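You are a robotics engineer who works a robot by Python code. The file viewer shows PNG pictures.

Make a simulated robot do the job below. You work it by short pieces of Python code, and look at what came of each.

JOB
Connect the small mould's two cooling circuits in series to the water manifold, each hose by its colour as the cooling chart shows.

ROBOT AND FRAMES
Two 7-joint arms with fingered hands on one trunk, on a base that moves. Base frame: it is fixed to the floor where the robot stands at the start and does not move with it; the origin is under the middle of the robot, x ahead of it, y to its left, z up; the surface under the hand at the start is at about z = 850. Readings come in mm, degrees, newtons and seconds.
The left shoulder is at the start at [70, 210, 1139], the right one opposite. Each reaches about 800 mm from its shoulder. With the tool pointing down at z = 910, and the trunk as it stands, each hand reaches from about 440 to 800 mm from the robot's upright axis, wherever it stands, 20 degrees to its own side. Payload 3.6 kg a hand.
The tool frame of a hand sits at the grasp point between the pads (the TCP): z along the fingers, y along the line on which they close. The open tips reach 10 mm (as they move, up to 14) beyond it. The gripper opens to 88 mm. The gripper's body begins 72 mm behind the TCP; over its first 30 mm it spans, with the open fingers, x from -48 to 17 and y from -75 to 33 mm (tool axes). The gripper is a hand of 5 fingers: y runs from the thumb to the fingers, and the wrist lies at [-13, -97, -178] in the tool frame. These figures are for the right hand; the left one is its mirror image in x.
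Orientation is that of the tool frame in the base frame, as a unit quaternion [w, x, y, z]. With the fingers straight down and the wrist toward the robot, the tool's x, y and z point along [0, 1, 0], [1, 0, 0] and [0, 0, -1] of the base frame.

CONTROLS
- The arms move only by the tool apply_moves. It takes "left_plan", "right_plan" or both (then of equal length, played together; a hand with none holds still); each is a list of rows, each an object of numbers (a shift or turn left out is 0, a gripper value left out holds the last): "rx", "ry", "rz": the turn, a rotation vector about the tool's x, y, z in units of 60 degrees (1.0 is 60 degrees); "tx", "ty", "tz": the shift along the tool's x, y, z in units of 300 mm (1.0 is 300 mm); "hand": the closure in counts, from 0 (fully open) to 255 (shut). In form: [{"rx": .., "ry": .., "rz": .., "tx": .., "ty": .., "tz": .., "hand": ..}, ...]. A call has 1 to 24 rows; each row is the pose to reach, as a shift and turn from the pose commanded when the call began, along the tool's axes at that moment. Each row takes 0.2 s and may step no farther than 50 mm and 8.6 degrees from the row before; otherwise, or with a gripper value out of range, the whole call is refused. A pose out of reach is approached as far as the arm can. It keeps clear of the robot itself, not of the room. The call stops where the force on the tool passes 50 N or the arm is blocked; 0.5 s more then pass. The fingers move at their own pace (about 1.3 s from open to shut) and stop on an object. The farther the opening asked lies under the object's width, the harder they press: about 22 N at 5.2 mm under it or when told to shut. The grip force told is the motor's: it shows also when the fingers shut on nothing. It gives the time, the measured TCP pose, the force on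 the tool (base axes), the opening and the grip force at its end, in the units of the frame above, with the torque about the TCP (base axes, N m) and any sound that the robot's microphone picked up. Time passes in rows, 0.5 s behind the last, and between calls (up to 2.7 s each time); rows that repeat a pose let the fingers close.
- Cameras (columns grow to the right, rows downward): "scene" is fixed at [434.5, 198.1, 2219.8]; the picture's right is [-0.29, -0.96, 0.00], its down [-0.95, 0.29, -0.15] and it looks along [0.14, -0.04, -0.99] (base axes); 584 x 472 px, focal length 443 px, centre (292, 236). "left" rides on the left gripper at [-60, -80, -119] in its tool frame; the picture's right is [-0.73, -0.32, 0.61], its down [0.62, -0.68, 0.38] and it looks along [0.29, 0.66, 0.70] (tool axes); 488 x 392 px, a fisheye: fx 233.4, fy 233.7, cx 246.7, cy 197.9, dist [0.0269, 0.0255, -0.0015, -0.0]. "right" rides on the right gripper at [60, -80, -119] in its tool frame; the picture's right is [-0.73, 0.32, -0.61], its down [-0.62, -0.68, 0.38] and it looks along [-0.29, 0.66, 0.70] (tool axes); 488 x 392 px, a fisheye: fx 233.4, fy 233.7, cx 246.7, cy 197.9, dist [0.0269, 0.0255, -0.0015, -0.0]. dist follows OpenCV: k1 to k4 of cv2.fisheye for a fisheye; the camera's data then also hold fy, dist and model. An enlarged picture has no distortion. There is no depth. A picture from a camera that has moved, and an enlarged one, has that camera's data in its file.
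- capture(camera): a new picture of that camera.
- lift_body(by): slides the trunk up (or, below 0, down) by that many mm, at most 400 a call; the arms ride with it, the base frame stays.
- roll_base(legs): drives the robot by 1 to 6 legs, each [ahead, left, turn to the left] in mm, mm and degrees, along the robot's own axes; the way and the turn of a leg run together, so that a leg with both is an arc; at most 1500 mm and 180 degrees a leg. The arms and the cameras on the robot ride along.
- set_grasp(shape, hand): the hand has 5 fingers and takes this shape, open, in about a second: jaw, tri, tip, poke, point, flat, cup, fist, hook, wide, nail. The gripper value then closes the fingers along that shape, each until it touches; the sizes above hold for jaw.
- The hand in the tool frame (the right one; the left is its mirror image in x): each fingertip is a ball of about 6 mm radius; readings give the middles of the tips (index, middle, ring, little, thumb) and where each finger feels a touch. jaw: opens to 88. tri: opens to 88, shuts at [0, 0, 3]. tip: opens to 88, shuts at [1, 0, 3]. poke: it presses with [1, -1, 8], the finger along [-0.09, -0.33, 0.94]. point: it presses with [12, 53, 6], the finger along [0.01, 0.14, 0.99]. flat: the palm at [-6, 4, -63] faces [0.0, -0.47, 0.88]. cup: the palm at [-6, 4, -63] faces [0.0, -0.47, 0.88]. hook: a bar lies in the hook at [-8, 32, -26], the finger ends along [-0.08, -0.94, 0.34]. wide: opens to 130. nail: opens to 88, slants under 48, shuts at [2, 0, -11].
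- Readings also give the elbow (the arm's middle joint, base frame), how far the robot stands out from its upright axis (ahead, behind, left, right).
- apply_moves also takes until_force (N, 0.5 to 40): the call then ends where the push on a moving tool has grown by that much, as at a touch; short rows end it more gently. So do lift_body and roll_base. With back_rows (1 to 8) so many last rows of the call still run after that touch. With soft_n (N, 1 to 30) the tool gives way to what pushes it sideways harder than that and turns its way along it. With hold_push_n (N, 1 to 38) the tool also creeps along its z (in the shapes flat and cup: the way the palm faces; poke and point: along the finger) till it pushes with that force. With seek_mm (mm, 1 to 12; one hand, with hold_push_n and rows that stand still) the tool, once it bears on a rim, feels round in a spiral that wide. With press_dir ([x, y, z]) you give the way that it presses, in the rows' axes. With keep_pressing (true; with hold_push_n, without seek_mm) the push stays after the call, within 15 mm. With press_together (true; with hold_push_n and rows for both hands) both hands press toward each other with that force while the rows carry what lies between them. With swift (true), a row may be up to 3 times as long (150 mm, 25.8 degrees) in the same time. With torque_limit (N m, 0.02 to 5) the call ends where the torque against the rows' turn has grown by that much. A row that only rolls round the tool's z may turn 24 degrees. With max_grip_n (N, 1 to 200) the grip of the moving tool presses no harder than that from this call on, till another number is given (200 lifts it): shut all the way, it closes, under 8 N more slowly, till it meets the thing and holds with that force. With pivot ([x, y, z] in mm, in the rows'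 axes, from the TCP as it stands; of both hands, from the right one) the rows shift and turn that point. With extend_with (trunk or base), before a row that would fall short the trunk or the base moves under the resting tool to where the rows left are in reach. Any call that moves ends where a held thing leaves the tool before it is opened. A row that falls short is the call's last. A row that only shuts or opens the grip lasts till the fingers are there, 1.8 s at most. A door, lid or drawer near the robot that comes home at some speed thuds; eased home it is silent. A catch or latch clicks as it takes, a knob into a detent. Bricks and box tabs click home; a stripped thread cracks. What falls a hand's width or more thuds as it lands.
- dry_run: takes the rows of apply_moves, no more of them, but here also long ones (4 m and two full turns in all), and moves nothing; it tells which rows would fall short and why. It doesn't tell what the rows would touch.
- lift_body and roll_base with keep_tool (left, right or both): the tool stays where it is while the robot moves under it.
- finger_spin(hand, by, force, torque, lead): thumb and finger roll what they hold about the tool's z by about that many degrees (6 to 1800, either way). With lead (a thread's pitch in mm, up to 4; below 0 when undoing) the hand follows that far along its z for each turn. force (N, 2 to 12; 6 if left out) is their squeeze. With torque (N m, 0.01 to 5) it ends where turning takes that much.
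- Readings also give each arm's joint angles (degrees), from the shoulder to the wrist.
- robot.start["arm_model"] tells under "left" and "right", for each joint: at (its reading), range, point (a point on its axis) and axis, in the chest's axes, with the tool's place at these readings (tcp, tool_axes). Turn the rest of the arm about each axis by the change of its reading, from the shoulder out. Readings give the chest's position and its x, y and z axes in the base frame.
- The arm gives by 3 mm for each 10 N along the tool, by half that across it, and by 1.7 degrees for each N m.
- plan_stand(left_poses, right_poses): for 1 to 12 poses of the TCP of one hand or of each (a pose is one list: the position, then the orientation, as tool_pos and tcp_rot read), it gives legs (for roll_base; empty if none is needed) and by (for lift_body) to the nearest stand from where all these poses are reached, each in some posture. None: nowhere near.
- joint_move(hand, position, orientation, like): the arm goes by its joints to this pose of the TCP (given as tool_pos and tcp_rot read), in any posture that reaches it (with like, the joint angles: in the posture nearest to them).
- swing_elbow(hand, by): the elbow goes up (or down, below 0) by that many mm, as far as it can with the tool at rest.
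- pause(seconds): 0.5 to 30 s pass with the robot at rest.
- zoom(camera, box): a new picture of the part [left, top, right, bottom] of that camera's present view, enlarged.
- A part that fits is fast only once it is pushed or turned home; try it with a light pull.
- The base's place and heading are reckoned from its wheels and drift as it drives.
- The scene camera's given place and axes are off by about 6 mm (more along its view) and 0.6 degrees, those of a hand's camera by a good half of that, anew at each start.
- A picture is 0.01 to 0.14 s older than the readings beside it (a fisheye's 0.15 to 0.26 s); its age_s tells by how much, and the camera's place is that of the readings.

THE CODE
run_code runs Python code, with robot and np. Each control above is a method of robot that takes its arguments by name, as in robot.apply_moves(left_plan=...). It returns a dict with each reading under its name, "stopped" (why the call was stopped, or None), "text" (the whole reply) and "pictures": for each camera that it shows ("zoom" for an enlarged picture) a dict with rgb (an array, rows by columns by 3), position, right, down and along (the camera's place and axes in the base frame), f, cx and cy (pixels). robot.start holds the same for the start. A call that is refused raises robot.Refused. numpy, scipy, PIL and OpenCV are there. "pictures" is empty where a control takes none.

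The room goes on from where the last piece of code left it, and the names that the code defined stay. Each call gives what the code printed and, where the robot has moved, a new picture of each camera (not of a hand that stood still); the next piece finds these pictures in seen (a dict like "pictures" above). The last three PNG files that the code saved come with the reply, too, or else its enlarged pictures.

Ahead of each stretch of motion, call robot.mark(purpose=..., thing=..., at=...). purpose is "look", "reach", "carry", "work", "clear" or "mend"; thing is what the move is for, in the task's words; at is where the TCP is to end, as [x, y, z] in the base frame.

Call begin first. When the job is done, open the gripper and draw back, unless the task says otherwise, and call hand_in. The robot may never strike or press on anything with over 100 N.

Request:
begin()

```text
The code runs in /workdir/runs/start0.
time: 0.0
left_tool_pos: [509.8, -6.7, 1095.8]
left_tcp_rot: [-0.002, 0.707, 0.708, -0.001]
left_contact_force: [0.0, 0.0, -0.2]
left_wrist_torque: [0.01, -0.01, 0.02]
left_width: 87.8
left_grip_force: 0.1
left_shape: jaw
left_fingertips: [[-5.1, 49.3, 1.7], [9.4, 50.2, 3.9], [22.6, 49.6, -0.7], [35.4, 47.9, -16.1], [0.0, -49.8, 1.2]]
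left_joint angles: [119.1, 20.1, -98.4, 102.5, 80.2, -80.9, 83.8]
left_elbow: [332.1, 289.4, 1280.7]
right_tool_pos: [395.7, -401.8, 1028.4]
right_tcp_rot: [-0.001, 0.707, 0.708, 0.0]
right_contact_force: [-0.4, 0.3, 0.1]
right_wrist_torque: [-0.02, 0.01, 0.0]
right_width: 87.7
right_grip_force: 0.1
right_shape: jaw
right_fingertips: [[4.5, 49.2, 1.8], [-9.0, 50.5, 2.7], [-22.3, 49.8, -0.1], [-36.4, 48.0, -15.3], [0.0, -49.1, 1.9]]
right_joint angles: [30.7, 120.3, -33.5, 128.8, 93.2, -41.0, 29.6]
right_elbow: [18.7, -482.4, 1271.3]
trunk travel left (down, up): [-675.0, 265.0]
robot x, y, heading: [-0.4, -3.1, 0.1]
stands out: [574.0, 267.0, 345.0, 558.0]
chest position: [2.0, -1.3, 1139.6]
chest axes: [[1.0, 0.0, -0.002], [0.0, 1.0, 0.0013], [0.002, -0.0013, 1.0]]
at 0 s; pictures: scene, right, left
```

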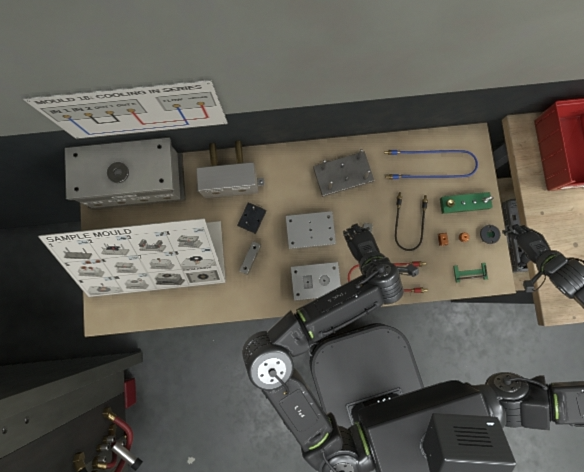

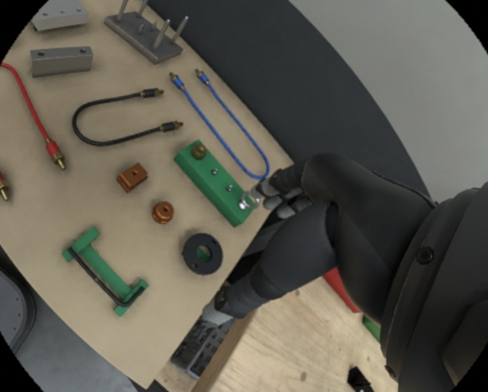

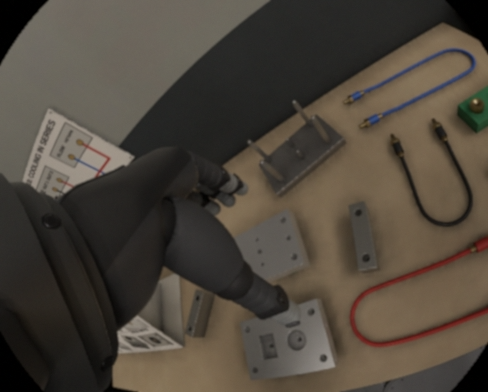

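```python
from PIL import Image
import numpy as np
print(robot.start.keys())
for k,v in robot.start['pictures'].items():
    print(k,{a:b for a,b in v.items() if a!='rgb'})
def zs(cam,box,name):
    r=robot.zoom(camera=cam,box=box)
    p=r['pictures']['zoom']
    Image.fromarray(p['rgb']).save(name)
    print(name,p['rgb'].shape,{a:b for a,b in p.items() if a!='rgb'})
    return p
z1=zs('scene',[20,70,240,150],'z1.png')
z2=zs('scene',[50,120,280,230],'z2.png')
z3=zs('scene',[330,130,520,310],'z3.png')
```

```text
dict_keys(['stopped', 'text', 'time', 'left_tool_pos', 'left_tcp_rot', 'left_contact_force', 'left_wrist_torque', 'left_width', 'left_grip_force', 'left_shape', 'left_fingertips', 'left_joint angles', 'left_elbow', 'right_tool_pos', 'right_tcp_rot', 'right_contact_force', 'right_wrist_torque', 'right_width', 'right_grip_force', 'right_shape', 'right_fingertips', 'right_joint angles', 'right_elbow', 'trunk travel left (down, up)', 'robot x, y, heading', 'stands out', 'chest position', 'chest axes', 'pictures', 'arm_model'])
scene {'position': array([ 434.5,  198.1, 2219.8]), 'right': array([-0.2925, -0.9563,  0.    ]), 'down': array([-0.9457,  0.2893, -0.1478]), 'along': array([ 0.1414, -0.0432, -0.989 ]), 'f': 443.0, 'cx': 292.0, 'cy': 236.0, 'age_s': 0.101}
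right {'position': array([ 314.3, -342. , 1146.2]), 'right': array([ 0.3226, -0.7267,  0.6066]), 'down': array([-0.6821, -0.6227, -0.3834]), 'along': array([ 0.6563, -0.2901, -0.6966]), 'f': 233.4, 'cx': 246.7, 'cy': 197.9, 'fy': 233.7, 'dist': array([ 0.0269,  0.0255, -0.0015, -0.    ]), 'model': 'fisheye', 'age_s': 0.224}
left {'position': array([ 430.8,  -66.6, 1216.4]), 'right': array([-0.3225, -0.7258, -0.6076]), 'down': array([-0.6831,  0.6228, -0.3815]), 'along': array([ 0.6553,  0.292 , -0.6966]), 'f': 233.4, 'cx': 246.7, 'cy': 197.9, 'fy': 233.7, 'dist': array([ 0.0269,  0.0255, -0.0015, -0.    ]), 'model': 'fisheye', 'age_s': 0.236}
z1.png (472, 584, 3) {'position': array([ 434.5,  198.1, 2219.8]), 'right': array([-0.2925, -0.9563,  0.    ]), 'down': array([-0.9457,  0.2893, -0.1478]), 'along': array([ 0.1414, -0.0432, -0.989 ]), 'f': 1175.9, 'cx': 722.0, 'cy': 570.5, 'age_s': 0.101}
z2.png (472, 584, 3) {'position': array([ 434.5,  198.1, 2219.8]), 'right': array([-0.2925, -0.9563,  0.    ]), 'down': array([-0.9457,  0.2893, -0.1478]), 'along': array([ 0.1414, -0.0432, -0.989 ]), 'f': 1124.8, 'cx': 614.5, 'cy': 390.9, 'age_s': 0.101}
z3.png (472, 584, 3) {'position': array([ 434.5,  198.1, 2219.8]), 'right': array([-0.2925, -0.9563,  0.    ]), 'down': array([-0.9457,  0.2893, -0.1478]), 'along': array([ 0.1414, -0.0432, -0.989 ]), 'f': 1161.6, 'cx': -56.8, 'cy': 278.0, 'age_s': 0.101}
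at 0 s; pictures: z1.png, z2.png, z3.png
```

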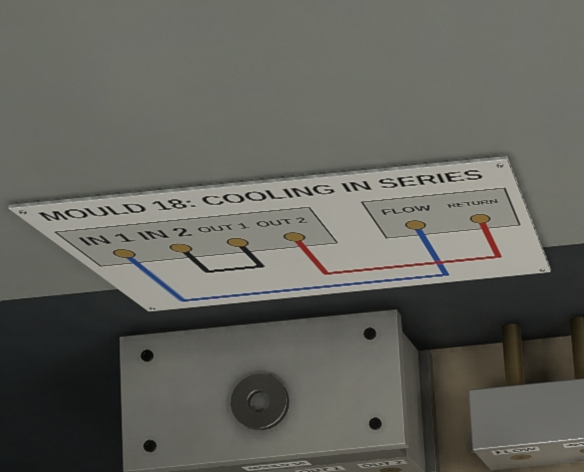

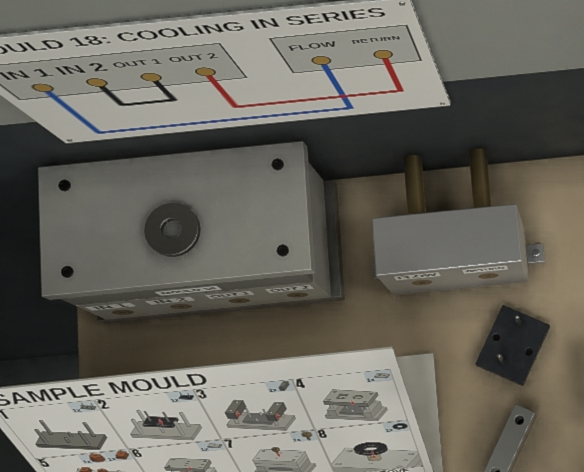

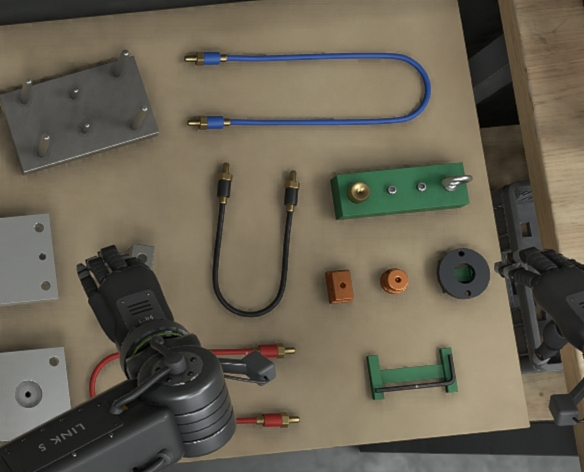

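```python
z4=zs('scene',[60,170,190,215],'z4.png')
z5=zs('scene',[185,150,280,215],'z5.png')
z6=zs('scene',[375,140,435,215],'z6.png')
```

```text
z4.png (472, 584, 3) {'position': array([ 434.5,  198.1, 2219.8]), 'right': array([-0.2925, -0.9563,  0.    ]), 'down': array([-0.9457,  0.2893, -0.1478]), 'along': array([ 0.1414, -0.0432, -0.989 ]), 'f': 1990.0, 'cx': 1042.2, 'cy': 431.4, 'age_s': 0.101}
z5.png (472, 584, 3) {'position': array([ 434.5,  198.1, 2219.8]), 'right': array([-0.2925, -0.9563,  0.    ]), 'down': array([-0.9457,  0.2893, -0.1478]), 'along': array([ 0.1414, -0.0432, -0.989 ]), 'f': 2723.1, 'cx': 657.8, 'cy': 564.9, 'age_s': 0.101}
z6.png (472, 584, 3) {'position': array([ 434.5,  198.1, 2219.8]), 'right': array([-0.2925, -0.9563,  0.    ]), 'down': array([-0.9457,  0.2893, -0.1478]), 'along': array([ 0.1414, -0.0432, -0.989 ]), 'f': 2787.8, 'cx': -419.1, 'cy': 604.2, 'age_s': 0.101}
at 0 s; pictures: z4.png, z5.png, z6.png
```

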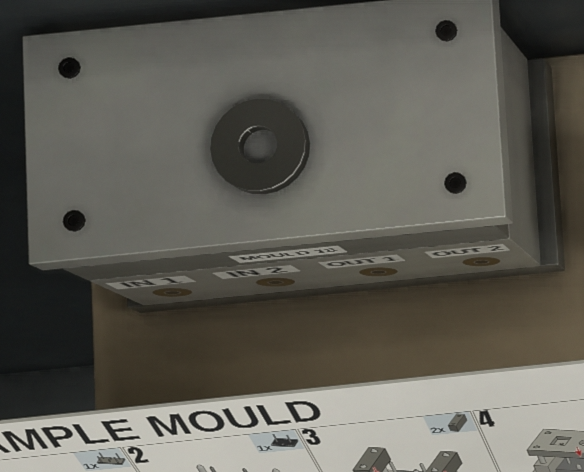

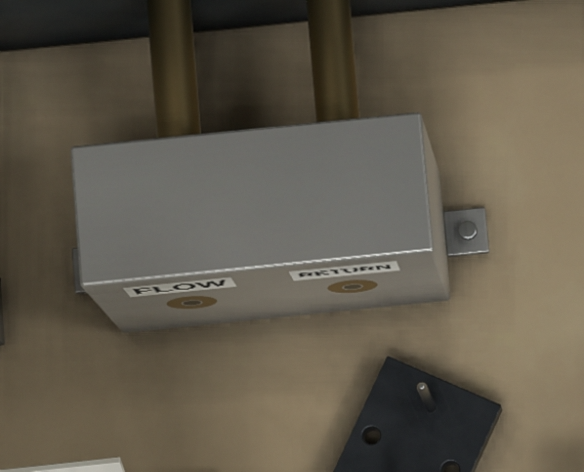

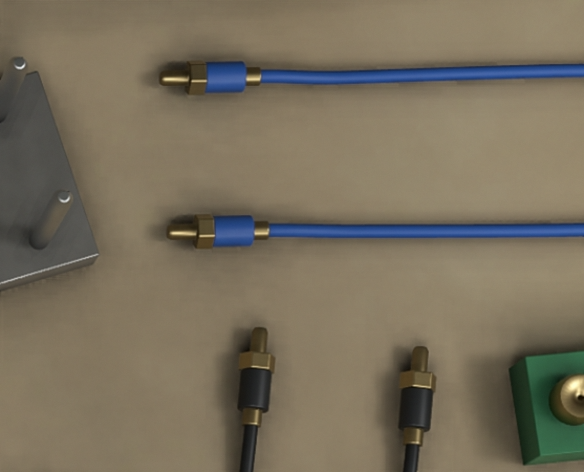

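```python
import cv2
from scipy.spatial.transform import Rotation as Rot
np.set_printoptions(precision=1,suppress=True)
def ray(p,u,v):
    if p.get('model')=='fisheye':
        K=np.array([[p['f'],0,p['cx']],[0,p['fy'],p['cy']],[0,0,1.]])
        x,y=cv2.fisheye.undistortPoints(np.array([[[u,v]]],float),K,np.array(p['dist'],float))[0,0]
    else:
        x=(u-p['cx'])/p['f'];y=(v-p['cy'])/p.get('fy',p['f'])
    d=np.array(p['along'])+x*np.array(p['right'])+y*np.array(p['down'])
    return np.array(p['position'],float),d/np.linalg.norm(d)
def onz(p,u,v,z):
    o,d=ray(p,u,v);return o+d*(z-o[2])/d[2]
def proj(p,P):
    q=np.array(P,float)-p['position'];c=np.array([q@p['right'],q@p['down'],q@p['along']])
    if p.get('model')=='fisheye':
        r=np.hypot(c[0],c[1]);th=np.arctan2(r,c[2]);k=p['dist']
        td=th*(1+k[0]*th**2+k[1]*th**4+k[2]*th**6+k[3]*th**8)
        return np.array([p['cx']+p['f']*td*c[0]/r,p['cy']+p['fy']*td*c[1]/r])
    return np.array([p['cx']+p['f']*c[0]/c[2],p['cy']+p.get('fy',p['f'])*c[1]/c[2]])
def tri(obs):
    A=np.zeros((3,3));b=np.zeros(3);rs=[]
    for p,u,v in obs:
        o,d=ray(p,u,v);M=np.eye(3)-np.outer(d,d);A+=M;b+=M@o;rs.append((o,M))
    X=np.linalg.solve(A,b)
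    return X,np.array([np.linalg.norm(M@(X-o)) for o,M in rs])
S=robot.start['pictures']['scene'];L0=robot.start['pictures']['left'];R0=robot.start['pictures']['right']
print('table corners',onz(S,85,336,850),onz(S,515,291,850),onz(S,487,123,850))
print('blue tips',onz(z6,160,78,858),onz(z6,262,76,858),onz(z6,167,231,858),onz(z6,270,230,858))
print('black',onz(z6,260,327,858),onz(z6,251,424,858),onz(z6,421,346,858),onz(z6,413,443,858))
print('red',onz(z3,296,351,858),onz(z3,299,420,858))
print('manifold bottom',onz(z5,122,331,850),onz(z5,449,298,850))
print('mould base',onz(z4,138,311,850),onz(z4,565,268,850))
print('chart',[onz(S,*q,850) for q in [(85,296),(225,279),(223,222)]])
print(tri([(z6,160,78),(L0,345,102),(R0,197,70)]))
print(tri([(z6,167,231),(L0,360,127),(R0,171,74)]))
print(tri([(z6,260,327),(L0,392,134),(R0,164,91)]))
print(tri([(z6,421,346),(L0,433,119),(R0,183,124)]))
print(robot.start['arm_model'])
```

```text
table corners [521.1 826.4 850. ] [ 266.9 -466.4  850. ] [ 800.1 -576.5  850. ]
blue tips [ 801.7 -222.   858. ] [ 787.5 -271.9  858. ] [ 724.7 -199.5  858. ] [ 710.  -249.3  858. ]
black [ 664.  -228.1  858. ] [ 618.3 -207.6  858. ] [ 631.2 -302.   858. ] [ 585.6 -281.6  858. ]
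red [ 425.1 -232.2  858. ] [ 348.2 -208.6  858. ]
manifold bottom [827.6 366.6 850. ] [795.1 200.6 850. ]
mould base [897.9 720.6 850. ] [840.  425.8 850. ]
chart [array([638.1, 799.3, 850. ]), array([562.6, 374.9, 850. ]), array([736.3, 332.5, 850. ])]
(array([ 800. , -218.3,  852.8]), array([5.7, 1.2, 4.6]))
(array([ 722.8, -195.1,  851.2]), array([6.7, 2.6, 4.2]))
(array([ 660.7, -222.5,  855.5]), array([7. , 3. , 4.2]))
(array([ 628. , -296.5,  854. ]), array([7.4, 2.7, 5.1]))
{'left': {'at': [119.12, 20.07, -98.42, 102.51, 80.19, -80.86, 83.83], 'range': [[-66.0, 170.0], [-23.0, 147.0], [-147.0, 147.0], [2.0, 144.0], [-164.0, 164.0], [-81.0, 81.0], [-172.0, 172.0]], 'point': [[67.7, 143.9, 0.1], [67.7, 211.8, 0.0], [143.1, 243.5, 42.2], [329.8, 290.2, 141.7], [372.4, 202.7, 149.3], [408.3, 8.3, 137.2], [441.5, 8.3, 93.4]], 'axis': [[0.0, -1.0, 0.0013], [-0.4883, 0.0012, 0.8726], [-0.8196, -0.3438, -0.4582], [0.4392, 0.1364, -0.888], [-0.1815, 0.9815, 0.061], [-0.7921, -0.1092, -0.6005], [-0.6042, 0.0006, 0.7969]], 'slides': [False, False, False, False, False, False, False], 'tcp': [505.7, -4.4, -40.3], 'tool_axes': [[-0.001, 1.0, -0.0015], [1.0, 0.001, 0.0029], [0.0029, -0.0015, -1.0]]}, 'right': {'at': [30.74, 120.35, -33.49, 128.79, 93.25, -40.98, 29.58], 'range': [[-66.0, 170.0], [-23.0, 147.0], [-147.0, 147.0], [2.0, 144.0], [-164.0, 164.0], [-81.0, 81.0], [-172.0, 172.0]], 'point': [[67.7, -140.8, 0.5], [67.7, -208.8, 0.6], [43.8, -288.1, 40.6], [16.1, -481.4, 134.5], [112.6, -476.0, 120.8], [293.0, -412.0, 69.8], [326.2, -412.1, 26.0]], 'axis': [[0.0, -1.0, 0.0013], [-0.8585, -0.0007, -0.5129], [-0.2591, -0.8624, 0.4349], [0.1046, 0.4225, 0.9003], [0.9107, 0.323, -0.2574], [0.393, -0.8694, 0.2995], [0.6043, -0.0013, -0.7968]], 'slides': [False, False, False, False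, False, False, False], 'tcp': [390.4, -399.7, -107.8], 'tool_axes': [[0.0003, 1.0, -0.0014], [1.0, -0.0003, 0.0031], [0.0031, -0.0014, -1.0]]}}
at 0 s; pictures: none, as the robot has not moved
```

```python
z7=zs('scene',[30,205,150,305],'z7.png')
z8=zs('scene',[160,200,280,297],'z8.png')
z9=zs('left',[100,240,250,385],'z9.png')
```

```text
z7.png (472, 584, 3) {'position': array([ 434.5,  198.1, 2219.8]), 'right': array([-0.3, -1. ,  0. ]), 'down': array([-0.9,  0.3, -0.1]), 'along': array([ 0.1, -0. , -1. ]), 'f': 2090.8, 'cx': 1245.4, 'cy': 146.3, 'age_s': 0.101}
z8.png (472, 584, 3) {'position': array([ 434.5,  198.1, 2219.8]), 'right': array([-0.3, -1. ,  0. ]), 'down': array([-0.9,  0.3, -0.1]), 'along': array([ 0.1, -0. , -1. ]), 'f': 2155.5, 'cx': 642.4, 'cy': 175.2, 'age_s': 0.101}
z9.png (488, 488, 3) {'position': array([ 430.8,  -66.6, 1216.4]), 'right': array([-0.3, -0.7, -0.6]), 'down': array([-0.7,  0.6, -0.4]), 'along': array([ 0.7,  0.3, -0.7]), 'f': 502.4, 'cx': 466.8, 'cy': -91.6, 'age_s': 0.236}
at 0 s; pictures: z7.png, z8.png, z9.png
```

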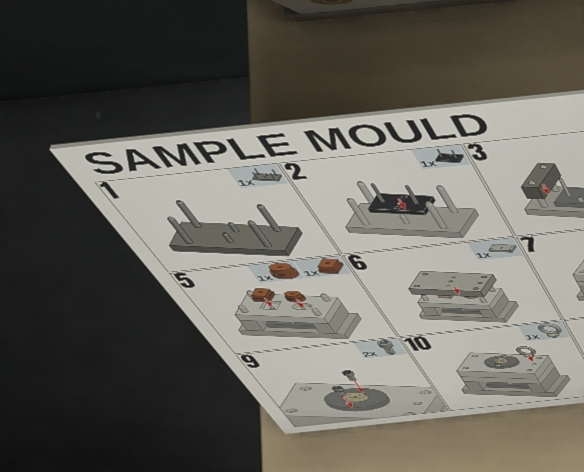

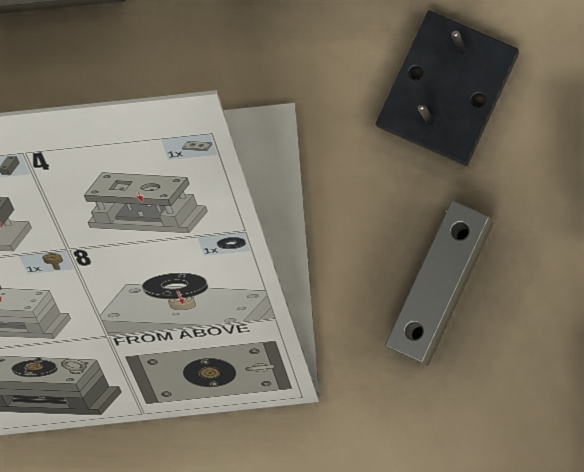

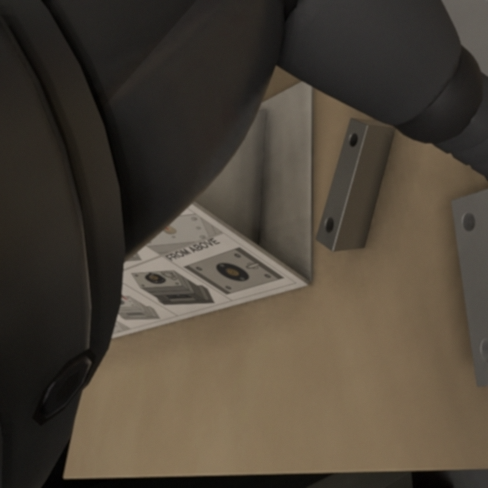

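```python
z10=zs('scene',[0,230,300,472],'z10.png')
z11=zs('scene',[320,205,440,325],'z11.png')
z12=zs('scene',[490,200,584,320],'z12.png')
```

```text
z10.png (472, 584, 3) {'position': array([ 434.5,  198.1, 2219.8]), 'right': array([-0.3, -1. ,  0. ]), 'down': array([-0.9,  0.3, -0.1]), 'along': array([ 0.1, -0. , -1. ]), 'f': 862.3, 'cx': 568.4, 'cy': 12.6, 'age_s': 0.101}
z11.png (472, 584, 3) {'position': array([ 434.5,  198.1, 2219.8]), 'right': array([-0.3, -1. ,  0. ]), 'down': array([-0.9,  0.3, -0.1]), 'along': array([ 0.1, -0. , -1. ]), 'f': 1742.4, 'cx': -54.1, 'cy': 121.9, 'age_s': 0.101}
z12.png (472, 584, 3) {'position': array([ 434.5,  198.1, 2219.8]), 'right': array([-0.3, -1. ,  0. ]), 'down': array([-0.9,  0.3, -0.1]), 'along': array([ 0.1, -0. , -1. ]), 'f': 1742.4, 'cx': -564.5, 'cy': 141.6, 'age_s': 0.101}
at 0 s; pictures: z10.png, z11.png, z12.png
```

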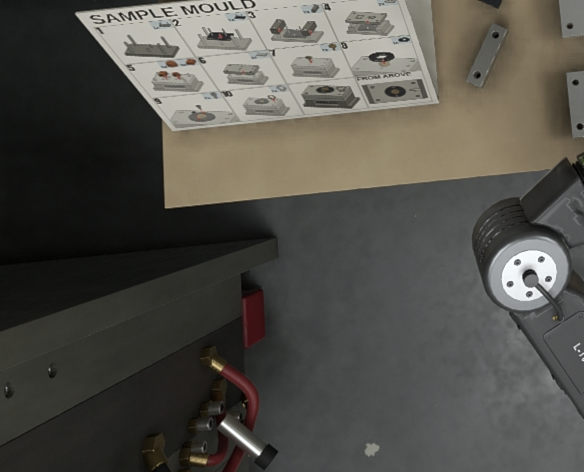

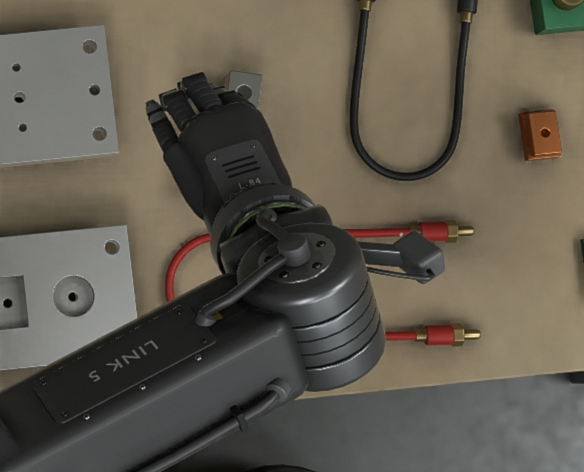

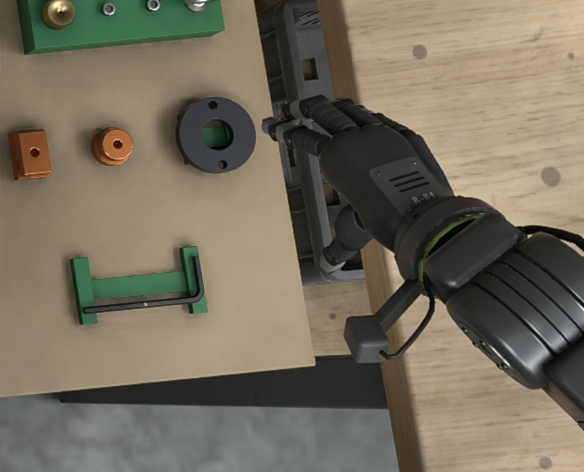

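```python
a=onz(S,85,336,850);b=onz(S,515,291,850)
V=(a-b)/np.linalg.norm(a-b);U=np.array([V[1],-V[0],0]);Z=np.array([0,0,1.])
print(U*100,np.degrees(np.arctan2(U[1],U[0])))
T=np.array([U,V,Z])
def tb(P): return T@np.array(P,float)
def bs(q): return T.T@np.array(q,float)
def onu(p,u,v,uu):
    o,d=ray(p,u,v);return o+d*(uu-o@U)/(d@U)
def onv(p,u,v,vv):
    o,d=ray(p,u,v);return o+d*(vv-o@V)/(d@V)
print('table',tb(a),tb(b),tb(onz(S,487,123,850)))
c1=tb(onz(z7,287,433,852));c2=tb(onz(z8,318,402,852));print('card bottom',c1,c2,'base back',tb(onz(z8,295,103,852)))
print('card top',tb(onv(z7,50,148,c1[1])),tb(onv(z8,217,93,c2[1])))
for z in (1000,1050,1080,1100): print(z,tb(onz(z7,50,148,z)),tb(onz(z8,217,93,z)))
m1=tb(onz(z5,122,331,850));m2=tb(onz(z5,449,298,850));print('manif',m1,m2)
print('manif top',tb(onv(z5,83,283,m1[1])),tb(onu(z5,83,283,m1[0])),tb(onu(z5,432,249,m1[0])))
print('ports',tb(onu(z5,191,302,m1[0])),tb(onu(z5,352,286,m1[0])))
print('mould base',tb(onz(z4,138,311,850)),tb(onz(z4,565,268,850)))
for uu in (741,745,750):
  print(uu,'top',tb(onu(z4,29,264,uu)),tb(onu(z4,506,217,uu)),'ports',[tb(onu(z4,*q,uu)) for q in [(171,292),(275,282),(378,272),(481,262)]])
print('machine',[tb(onz(z10,*q,0)) for q in [(277,238),(277,258),(263,290),(263,342)]])
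for z in (500,1000,1300,1500):print(z,[tb(onz(z10,*q,z)) for q in [(0,265),(0,332),(0,440),(278,452),(245,400)]])
print('base',[tb(onz(S,*q,250)) for q in [(312,360),(345,328),(400,328),(420,385)]])
print('blue tips',[tb(q) for q in (onz(z6,160,78,858),onz(z6,262,76,858),onz(z6,167,231,858),onz(z6,270,230,858))])
print('black',[tb(q) for q in (onz(z6,260,327,858),onz(z6,251,424,858),onz(z6,421,346,858),onz(z6,413,443,858))])
print('red',[tb(onz(z11,*q,858)) for q in [(473,231),(408,235),(480,334),(415,336),(168,290)]])
```

```text
[ 98.1 -19.3   0. ] -11.121829896482637
table [351.9 911.4 850. ] [ 351.9 -406.2  850. ] [ 896.2 -411.3  850. ]
card bottom [468.3 894.5 852. ] [468.5 476.  852. ] base back [661.3 475.3 852. ]
card top [ 616.2  894.5 1118.8] [ 616.6  476.  1123. ]
1000 [ 640.8  961.  1000. ] [ 642.2  498.2 1000. ]
1050 [ 630.5  933.1 1050. ] [ 631.8  489.2 1050. ]
1080 [ 624.2  916.3 1080. ] [ 625.5  483.7 1080. ]
1100 [ 620.1  905.1 1100. ] [ 621.4  480.1 1100. ]
manif [741.3 519.4 850. ] [741.4 350.2 850. ]
manif top [742.1 519.4 946. ] [741.3 518.9 948.6] [741.3 351.  947. ]
ports [741.3 476.3 893.7] [741.3 395.6 893.4]
mould base [742.  880.2 850. ] [742.1 579.8 850. ]
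741 top [741.  882.3 998. ] [741.  582.4 996.5] ports [array([741. , 837.2, 896.1]), array([741., 767., 895.]), array([741. , 697.1, 894.1]), array([741. , 627.1, 893.3])]
745 top [745.  889.1 984.1] [745.  585.9 982.6] ports [array([745. , 843.5, 881.1]), array([745. , 772.5, 879.9]), array([745. , 701.9, 879.1]), array([745. , 631. , 878.2])]
750 top [750.  897.7 966.8] [750.  590.2 965.3] ports [array([750. , 851.5, 862.3]), array([750. , 779.4, 861.2]), array([750. , 707.8, 860.3]), array([750. , 636. , 859.4])]
machine [array([ 225.2, 1029. ,    0. ]), array([ 176.6, 1031.5,    0. ]), array([ 103.1, 1070.2,    0. ]), array([ -20.4, 1076.4,   -0. ])]
500 [array([ 266. , 1394.9,  500. ]), array([ 141.4, 1395.6,  500. ]), array([ -53.7, 1396.7,  500. ]), array([-128.4,  878.6,  500. ]), array([-29.7, 935.8, 500. ])]
1000 [array([ 301.5, 1070.3, 1000. ]), array([ 213.2, 1070.8, 1000. ]), array([  74.7, 1071.5, 1000. ]), array([  21.8,  704.1, 1000. ]), array([  91.8,  744.6, 1000. ])]
1300 [array([ 322.8,  875.5, 1300. ]), array([ 256.2,  875.8, 1300. ]), array([ 151.8,  876.4, 1300. ]), array([ 111.9,  599.3, 1300. ]), array([ 164.6,  629.9, 1300. ])]
1500 [array([ 337. ,  745.6, 1500. ]), array([ 284.9,  745.9, 1500. ]), array([ 203.2,  746.3, 1500. ]), array([ 171.9,  529.5, 1500. ]), array([ 213.2,  553.4, 1500. ])]
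base [array([134. , 217.7, 250. ]), array([253.9,  59.8, 250. ]), array([ 229.3, -178.8,  250. ]), array([ -16.6, -230.8,  250. ])]
blue tips [array([829.4, -63.1, 858. ]), array([ 825.2, -114.9,  858. ]), array([749.5, -56. , 858. ]), array([ 744.7, -107.7,  858. ])]
black [array([695.5, -95.7, 858. ]), array([646.8, -84.4, 858. ]), array([ 677.6, -174.6,  858. ]), array([ 628.9, -163.3,  858. ])]
red [array([ 462.4, -144.3,  858. ]), array([464.5, -93.2, 858. ]), array([ 382.6, -137.9,  858. ]), array([386.2, -87.5, 858. ]), array([441.2,  98.8, 858. ])]
at 0 s; pictures: none, as the robot has not moved
```

```python
from PIL import ImageDraw
AM=robot.start['arm_model']
def fk(side,q,full=False):
    m=AM[side];R=np.eye(3);t=np.zeros(3);pts=[];axs=[];Rs=[]
    for i in range(7):
        p=np.array(m['point'][i]);a=np.array(m['axis'][i]);a=a/np.linalg.norm(a)
        pts.append(R@p+t);axs.append(R@a)
        th=np.radians(q[i]-m['at'][i]);K=np.array([[0,-a[2],a[1]],[a[2],0,-a[0]],[-a[1],a[0],0]])
        Ri=np.eye(3)+np.sin(th)*K+(1-np.cos(th))*K@K
        t=R@(p-Ri@p)+t;R=R@Ri;Rs.append((R,t))
    P=R@np.array(m['tcp'])+t;Rt=R@np.array(m['tool_axes']).T
    return (P,Rt,np.array(pts),np.array(axs),Rs) if full else (P,Rt)
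st=robot.start
C=np.array(st['chest position']);CA=np.array(st['chest axes']).T
zz=zs('scene',[230,210,470,472],'tmp.png')
im=Image.fromarray(zz['rgb']).resize((1168,944));d=ImageDraw.Draw(im)
for side in('left','right'):
    P,Rt,pts,axs,_=fk(side,st[side+'_joint angles'],True)
    print(side,C+CA@P,st[side+'_tool_pos']);print(np.array([tb(C+CA@p) for p in pts]))
    print(np.linalg.norm(pts[3]-pts[1]),np.linalg.norm(pts[5]-pts[3]))
    for i,p in enumerate(list(pts)+[P]):
        x,y=proj(zz,C+CA@p)*2;d.ellipse([x-4,y-4,x+4,y+4],fill='red');d.text((x+5,y),str(i+1),fill='yellow')
        if i<7:
            x2,y2=proj(zz,C+CA@(p+50*axs[i]))*2;d.line([x,y,x2,y2],fill='cyan')
im.save('arm.png')
z13=zs('scene',[400,330,584,472],'z13.png')
print(zz['f']*2)
```

```text
tmp.png (472, 584, 3) {'position': array([ 434.5,  198.1, 2219.8]), 'right': array([-0.3, -1. ,  0. ]), 'down': array([-0.9,  0.3, -0.1]), 'along': array([ 0.1, -0. , -1. ]), 'f': 798.0, 'cx': 187.5, 'cy': 46.8, 'age_s': 0.101}
left [ 507.7   -5.4 1098.3] [509.8, -6.7, 1095.8]
[[  40.9  153.4 1139.8]
 [  27.8  220.  1139.7]
 [  95.7  265.6 1181.8]
 [ 270.1  347.5 1280.9]
 [ 328.9  269.9 1288.4]
 [ 401.6   86.1 1276. ]
 [ 434.1   92.6 1232.2]]
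308.093915320326 292.66040055612325
right [ 392.1 -400.7 1030. ] [395.7, -401.8, 1028.4]
[[  95.8 -126.  1139.8]
 [ 108.9 -192.7 1139.8]
 [ 100.9 -275.2 1179.7]
 [ 111.4 -470.3 1273.3]
 [ 205.  -446.4 1259.3]
 [ 369.4 -348.6 1207.9]
 [ 401.9 -342.2 1164. ]]
308.06254233768175 292.7047320614291
z13.png (472, 584, 3) {'position': array([ 434.5,  198.1, 2219.8]), 'right': array([-0.3, -1. ,  0. ]), 'down': array([-0.9,  0.3, -0.1]), 'along': array([ 0.1, -0. , -1. ]), 'f': 1406.0, 'cx': -342.8, 'cy': -277.0, 'age_s': 0.101}
1596.0
at 0 s; pictures: tmp.png, arm.png, z13.png
```

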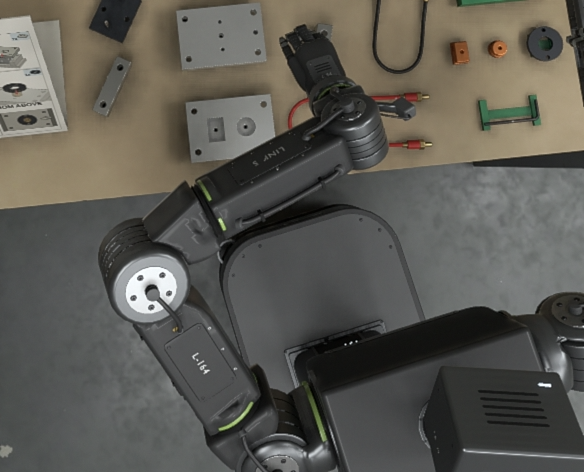

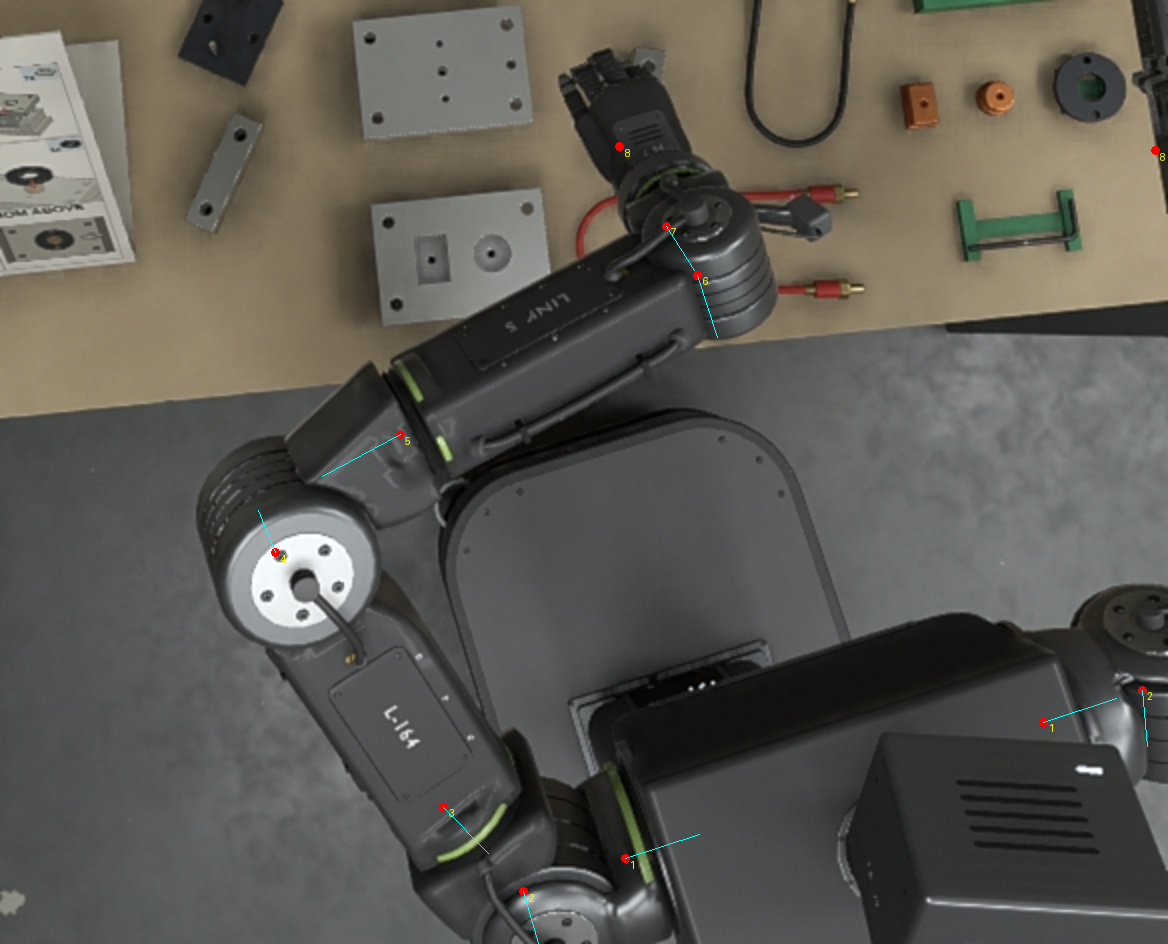

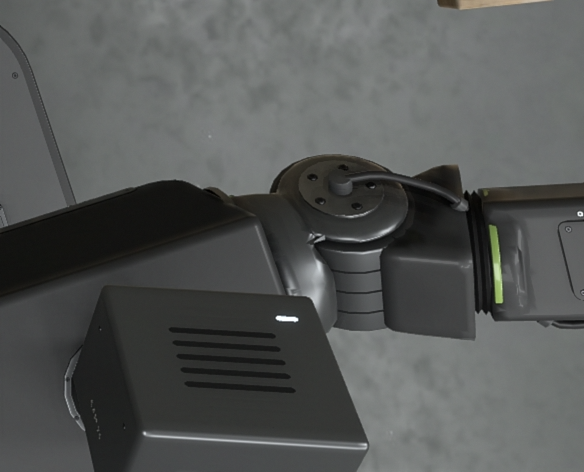

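```python
from scipy.optimize import minimize, least_squares
import time
def Rz(a): a=np.radians(a);return np.array([[np.cos(a),-np.sin(a),0],[np.sin(a),np.cos(a),0],[0,0,1]])
def Rx(a): return Rot.from_euler('x',a,degrees=True).as_matrix()
def Ry(a): return Rot.from_euler('y',a,degrees=True).as_matrix()
HS=[(5,13,4,7),(-9,13,4,7),(-23,10,1,7),(-36,8,-10,7),(0,-13,4,7),(2,-28,-22,10),(3,-38,-55,13),(2,-42,-90,16)]
for x in (8,-8,-24,-39): HS+=[(x,30,-22,9),(x,32,-48,9),(x*0.95,12,-68,11)]
for x in (0,-30): HS+=[(x,-12,-85,18),(x,-38,-108,19)]
HS+=[(-13,-64,-134,36),(64,-90,-130,24),(30,-80,-135,12)]
HS=np.array(HS,float)
def sd_box(P,lo,hi):
    lo=np.array(lo);hi=np.array(hi);q=np.abs(P-(lo+hi)/2)-(hi-lo)/2
    return np.linalg.norm(np.maximum(q,0),axis=1)+np.minimum(q.max(1),0)
def sd_prism(P,poly,v0,v1):
    poly=np.array(poly,float);X=P[:,[0,2]];dm=np.full(len(P),1e9);ins=np.ones(len(P),bool)
    for i in range(len(poly)):
        a=poly[i];e=poly[(i+1)%len(poly)]-a;w=X-a;t=np.clip(w@e/(e@e),0,1)
        dm=np.minimum(dm,np.linalg.norm(w-t[:,None]*e,axis=1));ins&=(e[0]*w[:,1]-e[1]*w[:,0])<0
    d2=np.where(ins,-dm,dm);dv=np.abs(P[:,1]-(v0+v1)/2)-(v1-v0)/2
    return np.hypot(np.maximum(d2,0),np.maximum(dv,0))+np.minimum(np.maximum(d2,dv),0)
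OB={'card':lambda P:sd_prism(P,[(466,850),(614,1123),(620,1121),(663,850)],475,896),
    'mould':lambda P:sd_box(P,(741,580,800),(892,883,998)),
    'manif':lambda P:sd_box(P,(741,350,800),(812,520,948)),
    'table':lambda P:sd_box(P,(352,-408,800),(897,912,850))}
def spheres(side,q,stand):
    # stand: u,v,heading,chest z (bench axes)
    P,Rt,pts,axs,_=fk(side,q,True);Rb=Rz(stand[2]);c=np.array([stand[0],stand[1],stand[3]])
    h=HS[:,:3].copy()
    if side=='left':h[:,0]*=-1
    H=P+h@Rt.T
    A=[pts[5]+axs[5]*s for s in(-18,18)];r=[42,42]
    e=pts[4]+(pts[4]-pts[5])/np.linalg.norm(pts[4]-pts[5])*70
    for t in np.linspace(0.1,1,9):A.append(pts[5]+(e-pts[5])*t);r.append(44)
    A.append(pts[3]);r.append(64)
    for t in(0.25,0.5,0.75):A.append(pts[1]+(pts[3]-pts[1])*t);r.append(55)
    X=np.vstack([H,A])@Rb.T+c
    return X,np.r_[HS[:,3],r],Rb@P+c,Rb@Rt
NH=len(HS)
def plugdir(side,a):
    a=np.radians(a);return np.array([np.cos(a)*(1 if side=='right' else -1),0,np.sin(a)])
def best(side,tgt,stand,a,n=12,seed=0,jm=6,pd=np.array([1.,0,0])):
    rg=np.array(AM[side]['range']);rng=np.random.default_rng(seed);out=[]
    lo=rg[:,0]+jm;hi=rg[:,1]-jm;p=plugdir(side,a)
    def eq(q):
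        _,_,P,Rt=spheres(side,q,stand);return np.r_[(P-tgt),(Rt@p-pd)*200]
    def cl(q):
        X,r,_,_=spheres(side,q,stand)
        return np.r_[OB['card'](X)-r,(OB['mould'](X)-r)[NH-3:],(OB['manif'](X)-r)[NH-3:],(OB['table'](X)-r)[5:]]
    for k in range(n):
        s=least_squares(eq,rng.uniform(lo,hi),bounds=(lo,hi),max_nfev=60)
        if s.cost>1:continue
        r=minimize(lambda x:-x[7],np.r_[s.x,cl(s.x).min()],method='SLSQP',bounds=list(zip(lo,hi))+[(-200,60)],
           constraints=[{'type':'eq','fun':lambda x:eq(x[:7])[[0,1,2,4,5]]},{'type':'ineq','fun':lambda x:cl(x[:7])-x[7]}],options={'maxiter':40})
        if np.abs(eq(r.x[:7])).max()<1:
            Rt=spheres(side,r.x[:7],stand)[3];j7=Rt@np.array([0,.604,.797])
            out.append((round(cl(r.x[:7]).min(),1),r.x[:7].round(0),round(np.degrees(np.arctan2(j7[1],-j7[2])))))
    out.sort(key=lambda x:-x[0]);return out
t=time.time()
for stand in [(70,500,0,1250),(70,500,0,1330),(200,450,0,1330),(200,450,0,1400),(280,450,0,1400)]:
    for side,v in (('left',837),('left',627),('right',697)):
        o=best(side,np.array([715,v,896.]),stand,5,n=4)
        print(stand,side,v,o[:1],round(time.time()-t))
```

```text
(70, 500, 0, 1250) left 837 [(np.float64(-25.4), array([  90.,   -1.,  141.,   41.,   35.,   51., -107.]), 13)] 4
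(70, 500, 0, 1250) left 627 [(np.float64(-31.4), array([  91.,  -17.,  141.,   46., -119.,  -56.,   71.]), -9)] 6
(70, 500, 0, 1250) right 697 [] 8
(70, 500, 0, 1330) left 837 [] 9
(70, 500, 0, 1330) left 627 [(np.float64(-28.8), array([  73.,  -11.,  141.,   16., -142.,  -57.,   94.]), 1)] 13
(70, 500, 0, 1330) right 697 [] 14
(200, 450, 0, 1330) left 837 [(np.float64(7.6), array([  90.,  -10.,  141.,   79., -125.,  -19.,   49.]), 23)] 17
(200, 450, 0, 1330) left 627 [(np.float64(4.8), array([  92.,   27., -141.,   85.,   91.,  -40.,  152.]), 3)] 18
(200, 450, 0, 1330) right 697 [] 20
(200, 450, 0, 1400) left 837 [(np.float64(7.5), array([  78.,   -4.,  141.,   64.,   61.,   23., -134.]), 17)] 25
(200, 450, 0, 1400) left 627 [(np.float64(5.6), array([  80.,   22., -141.,   72.,   93.,  -34.,  147.]), 2)] 28
(200, 450, 0, 1400) right 697 [] 29
(280, 450, 0, 1400) left 837 [(np.float64(5.8), array([  54.,   57., -108.,   55.,  142.,  -45.,   60.]), -25)] 32
(280, 450, 0, 1400) left 627 [(np.float64(-3.3), array([ 76., -17., 141.,  83., -66., -61.,   7.]), -27)] 35
(280, 450, 0, 1400) right 697 [(np.float64(-16.7), array([  50.,  -17., -121.,   32.,  146.,  -17.,   99.]), 45)] 38
at 0 s; pictures: none, as the robot has not moved
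```

```python
def base_front(h):
    h=np.radians(h);return 150*abs(np.cos(h))+130*abs(np.sin(h))+122
def best2(side,tgt,umax,n=10,seed=0,jm=6,arange=(-15,25),hr=(-100,100),vr=(100,650)):
    rg=np.array(AM[side]['range']);rng=np.random.default_rng(seed);out=[]
    lo=np.r_[rg[:,0]+jm,-100,vr[0],hr[0],1000,arange[0]];hi=np.r_[rg[:,1]-jm,300,vr[1],hr[1],1400,arange[1]]
    sc=np.r_[np.ones(7),5,5,1,5,1]
    def eq(x):
        x=x*sc;_,_,P,Rt=spheres(side,x[:7],x[7:11]);return np.r_[(P-tgt),(Rt@plugdir(side,x[11])-np.array([1,0,0]))*200]
    def cl(x):
        x=x*sc;X,r,_,_=spheres(side,x[:7],x[7:11])
        return np.r_[OB['card'](X)-r,(OB['mould'](X)-r)[5:],(OB['manif'](X)-r)[5:],(OB['table'](X)-r)[5:]]
    for k in range(n):
        s=least_squares(eq,rng.uniform(lo,hi)/sc,bounds=(lo/sc,hi/sc),max_nfev=60)
        if s.cost>1:continue
        r=minimize(lambda x:-x[12],np.r_[s.x,cl(s.x).min()],method='SLSQP',bounds=list(zip(lo/sc,hi/sc))+[(-200,60)],
           constraints=[{'type':'eq','fun':lambda x:eq(x[:12])[[0,1,2,4,5]]},{'type':'ineq','fun':lambda x:np.r_[cl(x[:12])-x[12],umax-x[7]*5-base_front(x[9])]}],options={'maxiter':60})
        if np.abs(eq(r.x[:12])).max()<1:
            x=r.x[:12]*sc;Rt=spheres(side,x[:7],x[7:11])[3];j7=Rt@np.array([0,.604,.797])
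            out.append((round(float(cl(r.x[:12]).min()),1),x.round(0),round(np.degrees(np.arctan2(j7[1],-j7[2])))))
    out.sort(key=lambda x:-x[0]);return out
t=time.time()
for side in('left','right'):
    o=best2(side,np.array([712,837,896.]),345,n=10)
    for k in o[:5]:print(side,k)
    print(time.time()-t)
print('wall',[tb(onz(S,*q,0)) for q in [(20,172),(40,168)]],[tb(onz(S,*q,z)) for z in (850,900,1000) for q in [(300,121),(20,137)]])
za=zs('left',[130,255,215,365],'za.png')
zb=zs('right',[100,280,300,392],'zb.png')
zc=zs('left',[330,330,488,392],'zc.png')
```

```text
left (10.9, array([ 138.,   59.,  118.,   87.,  -36.,   25.,  -66.,   42.,  604.,
        -65., 1224.,    0.]), 33)
left (10.9, array([ 162.,   69.,   99.,   82.,  128.,  -27.,  119.,   46.,  563.,
        -68., 1239.,    0.]), 33)
left (10.9, array([ -56.,   96.,  -44.,   65.,  130.,  -27.,  119.,   40.,  551.,
        -68., 1330.,    0.]), 33)
left (10.9, array([ -15.,   92., -108.,   64.,    5.,   20., -107.,   60.,  506.,
        -76., 1301.,    0.]), 33)
left (10.9, array([ -19.,   92.,  -76.,   65.,  123.,  -32.,  129.,   28.,  649.,
        -77., 1344.,    0.]), 33)
27.855849504470825
right (11.8, array([ -60.,  124.,  -35.,   73.,  -36.,   65.,  -36.,   61.,  650.,
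         94., 1213.,    1.]), -48)
right (11.7, array([ -56.,  112.,  -14.,   77.,  -62.,   74.,  -17.,   91.,  650.,
         91., 1252.,    1.]), -47)
right (11.6, array([  65.,   66., -141.,   54.,  -64.,   70.,  -20.,   93.,  650.,
         90., 1376.,    1.]), -45)
right (11.5, array([ -33.,  104.,  -28.,   79.,  108.,  -75.,  165.,   87.,  650.,
         92., 1253.,    1.]), -42)
right (11.4, array([ 160.,   79.,  141.,   79.,  106.,  -75.,  164.,   84.,  650.,
         94., 1260.,    1.]), -40)
59.33857870101929
wall [array([1196., 1611.,    0.]), array([1206.9, 1507.6,    0. ])] [array([965.4, 192.6, 850. ]), array([1004.1, 1099.2,  850. ]), array([944.3, 195.7, 900. ]), array([ 981.6, 1069.3,  900. ]), array([ 902.2,  202. , 1000. ]), array([ 936.6, 1009.3, 1000. ])]
za.png (488, 488, 3) {'position': array([ 430.8,  -66.6, 1216.4]), 'right': array([-0.3, -0.7, -0.6]), 'down': array([-0.7,  0.6, -0.4]), 'along': array([ 0.7,  0.3, -0.7]), 'f': 723.9, 'cx': 528.1, 'cy': -181.6, 'age_s': 0.236}
zb.png (488, 488, 3) {'position': array([ 314.3, -342. , 1146.2]), 'right': array([ 0.3, -0.7,  0.6]), 'down': array([-0.7, -0.6, -0.4]), 'along': array([ 0.7, -0.3, -0.7]), 'f': 400.9, 'cx': 370.3, 'cy': -75.1, 'age_s': 0.224}
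zc.png (488, 488, 3) {'position': array([ 430.8,  -66.6, 1216.4]), 'right': array([-0.3, -0.7, -0.6]), 'down': array([-0.7,  0.6, -0.4]), 'along': array([ 0.7,  0.3, -0.7]), 'f': 281.7, 'cx': -116.4, 'cy': -116.4, 'age_s': 0.236}
at 0 s; pictures: za.png, zb.png, zc.png
```

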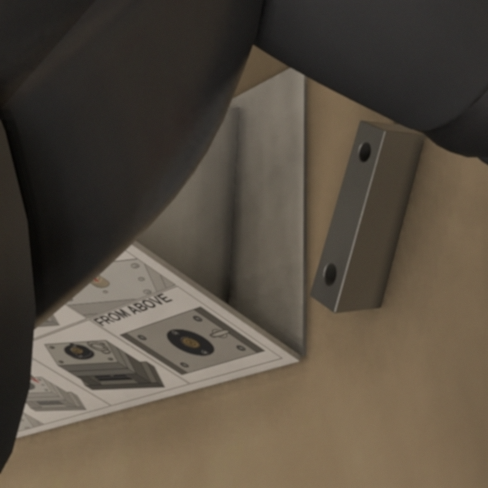

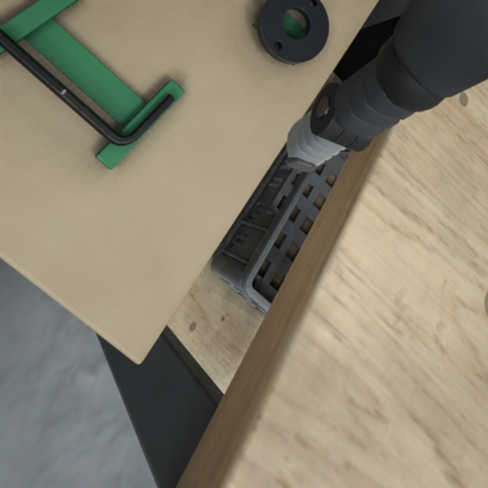

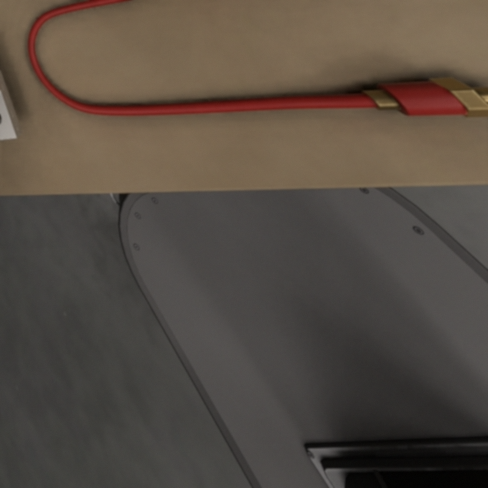

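```python
def show(n,p,qs,z): print(n,[tb(onz(p,*q,z))[:2].round(0).tolist() for q in qs])
show('blackplate',z8,[(430,10),(518,47),(467,165),(377,125)],862)
show('bar',z8,[(452,201),(492,218),(427,364),(386,347)],875)
show('plate',S,[(286,215),(331,211),(335,243),(288,248)],862)
show('cav',S,[(291,265),(337,262),(341,293),(294,299)],875)
show('pinplate',z3,[(0,92),(133,57),(158,132),(22,168)],862)
show('green',z3,[(335,172),(464,163),(468,204),(341,217)],875)
show('bar2',L0,[(349,205),(365,202),(378,268),(358,271)],875)
show('blueU',z3,[(228,57),(390,57),(430,88),(390,120),(230,123)],854)
show('blackU',z3,[(223,203),(216,280),(248,314),(283,285),(290,212)],854)
show('redU',L0,[(470,250),(400,280),(362,295),(352,320),(375,343),(420,337),(487,315)],854)
for stand in [(70,450,0,1200),(70,550,0,1200),(50,550,20,1250),(70,450,0,1280),(50,450,-15,1200)]:
    o=best('right',np.array([712,476,896.]),stand,8,n=6)
    print(stand,o[:3])
```

```text
blackplate [[711.0, 383.0], [681.0, 328.0], [608.0, 368.0], [640.0, 423.0]]
bar [[584.0, 379.0], [571.0, 355.0], [484.0, 403.0], [497.0, 428.0]]
plate [[658.0, 269.0], [656.0, 128.0], [555.0, 127.0], [554.0, 274.0]]
cav [[500.0, 270.0], [495.0, 130.0], [400.0, 129.0], [397.0, 271.0]]
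pinplate [[810.0, 166.0], [837.0, -0.0], [740.0, -18.0], [713.0, 150.0]]
green [[667.0, -218.0], [662.0, -372.0], [612.0, -368.0], [612.0, -217.0]]
bar2 [[600.0, 41.0], [592.0, 17.0], [493.0, 40.0], [501.0, 68.0]]
blueU [[827.0, -117.0], [807.0, -315.0], [763.0, -357.0], [728.0, -302.0], [745.0, -108.0]]
blackU [[647.0, -86.0], [556.0, -65.0], [511.0, -97.0], [541.0, -143.0], [628.0, -165.0]]
redU [[459.0, -88.0], [467.0, 19.0], [469.0, 78.0], [439.0, 104.0], [396.0, 82.0], [383.0, 22.0], [373.0, -70.0]]
(70, 450, 0, 1200) [(np.float64(13.4), array([ 77.,   3., -87.,  43., -99.,  72., -44.]), 8), (np.float64(13.3), array([ 67.,   5., -65.,  47.,  68., -75., 131.]), 16), (np.float64(0.3), array([ 81., -17., 141.,  38., -70., -74.,  58.]), 58)]
(70, 550, 0, 1200) [(np.float64(13.4), array([ 79.,  19., -93.,  56., -92.,  69., -47.]), 8), (np.float64(13.4), array([ 81.,  19., -96.,  56., -90.,  68., -47.]), 8), (np.float64(12.1), array([ 93., -17., 141.,  54., -90., -68.,  55.]), 35)]
(50, 550, 20, 1250) [(np.float64(13.5), array([ 72.,  51., -93.,  72.,  90., -57., 135.]), 12), (np.float64(13.5), array([ 63.,  50., -79.,  72., -97.,  63., -45.]), 13), (np.float64(13.3), array([  52.,   46.,  -56.,   72., -112.,   75.,  -46.]), 9)]
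(70, 450, 0, 1280) [(np.float64(13.4), array([ 70.,  -7., -87.,  21.,  81., -64., 124.]), 7), (np.float64(13.4), array([  66.,   -8.,  -67.,   21., -119.,   68.,  -58.]), 7), (np.float64(12.0), array([ 75., -17., 141.,  25., -94., -57.,  73.]), 36)]
(50, 450, -15, 1200) []
at 0 s; pictures: none, as the robot has not moved
```

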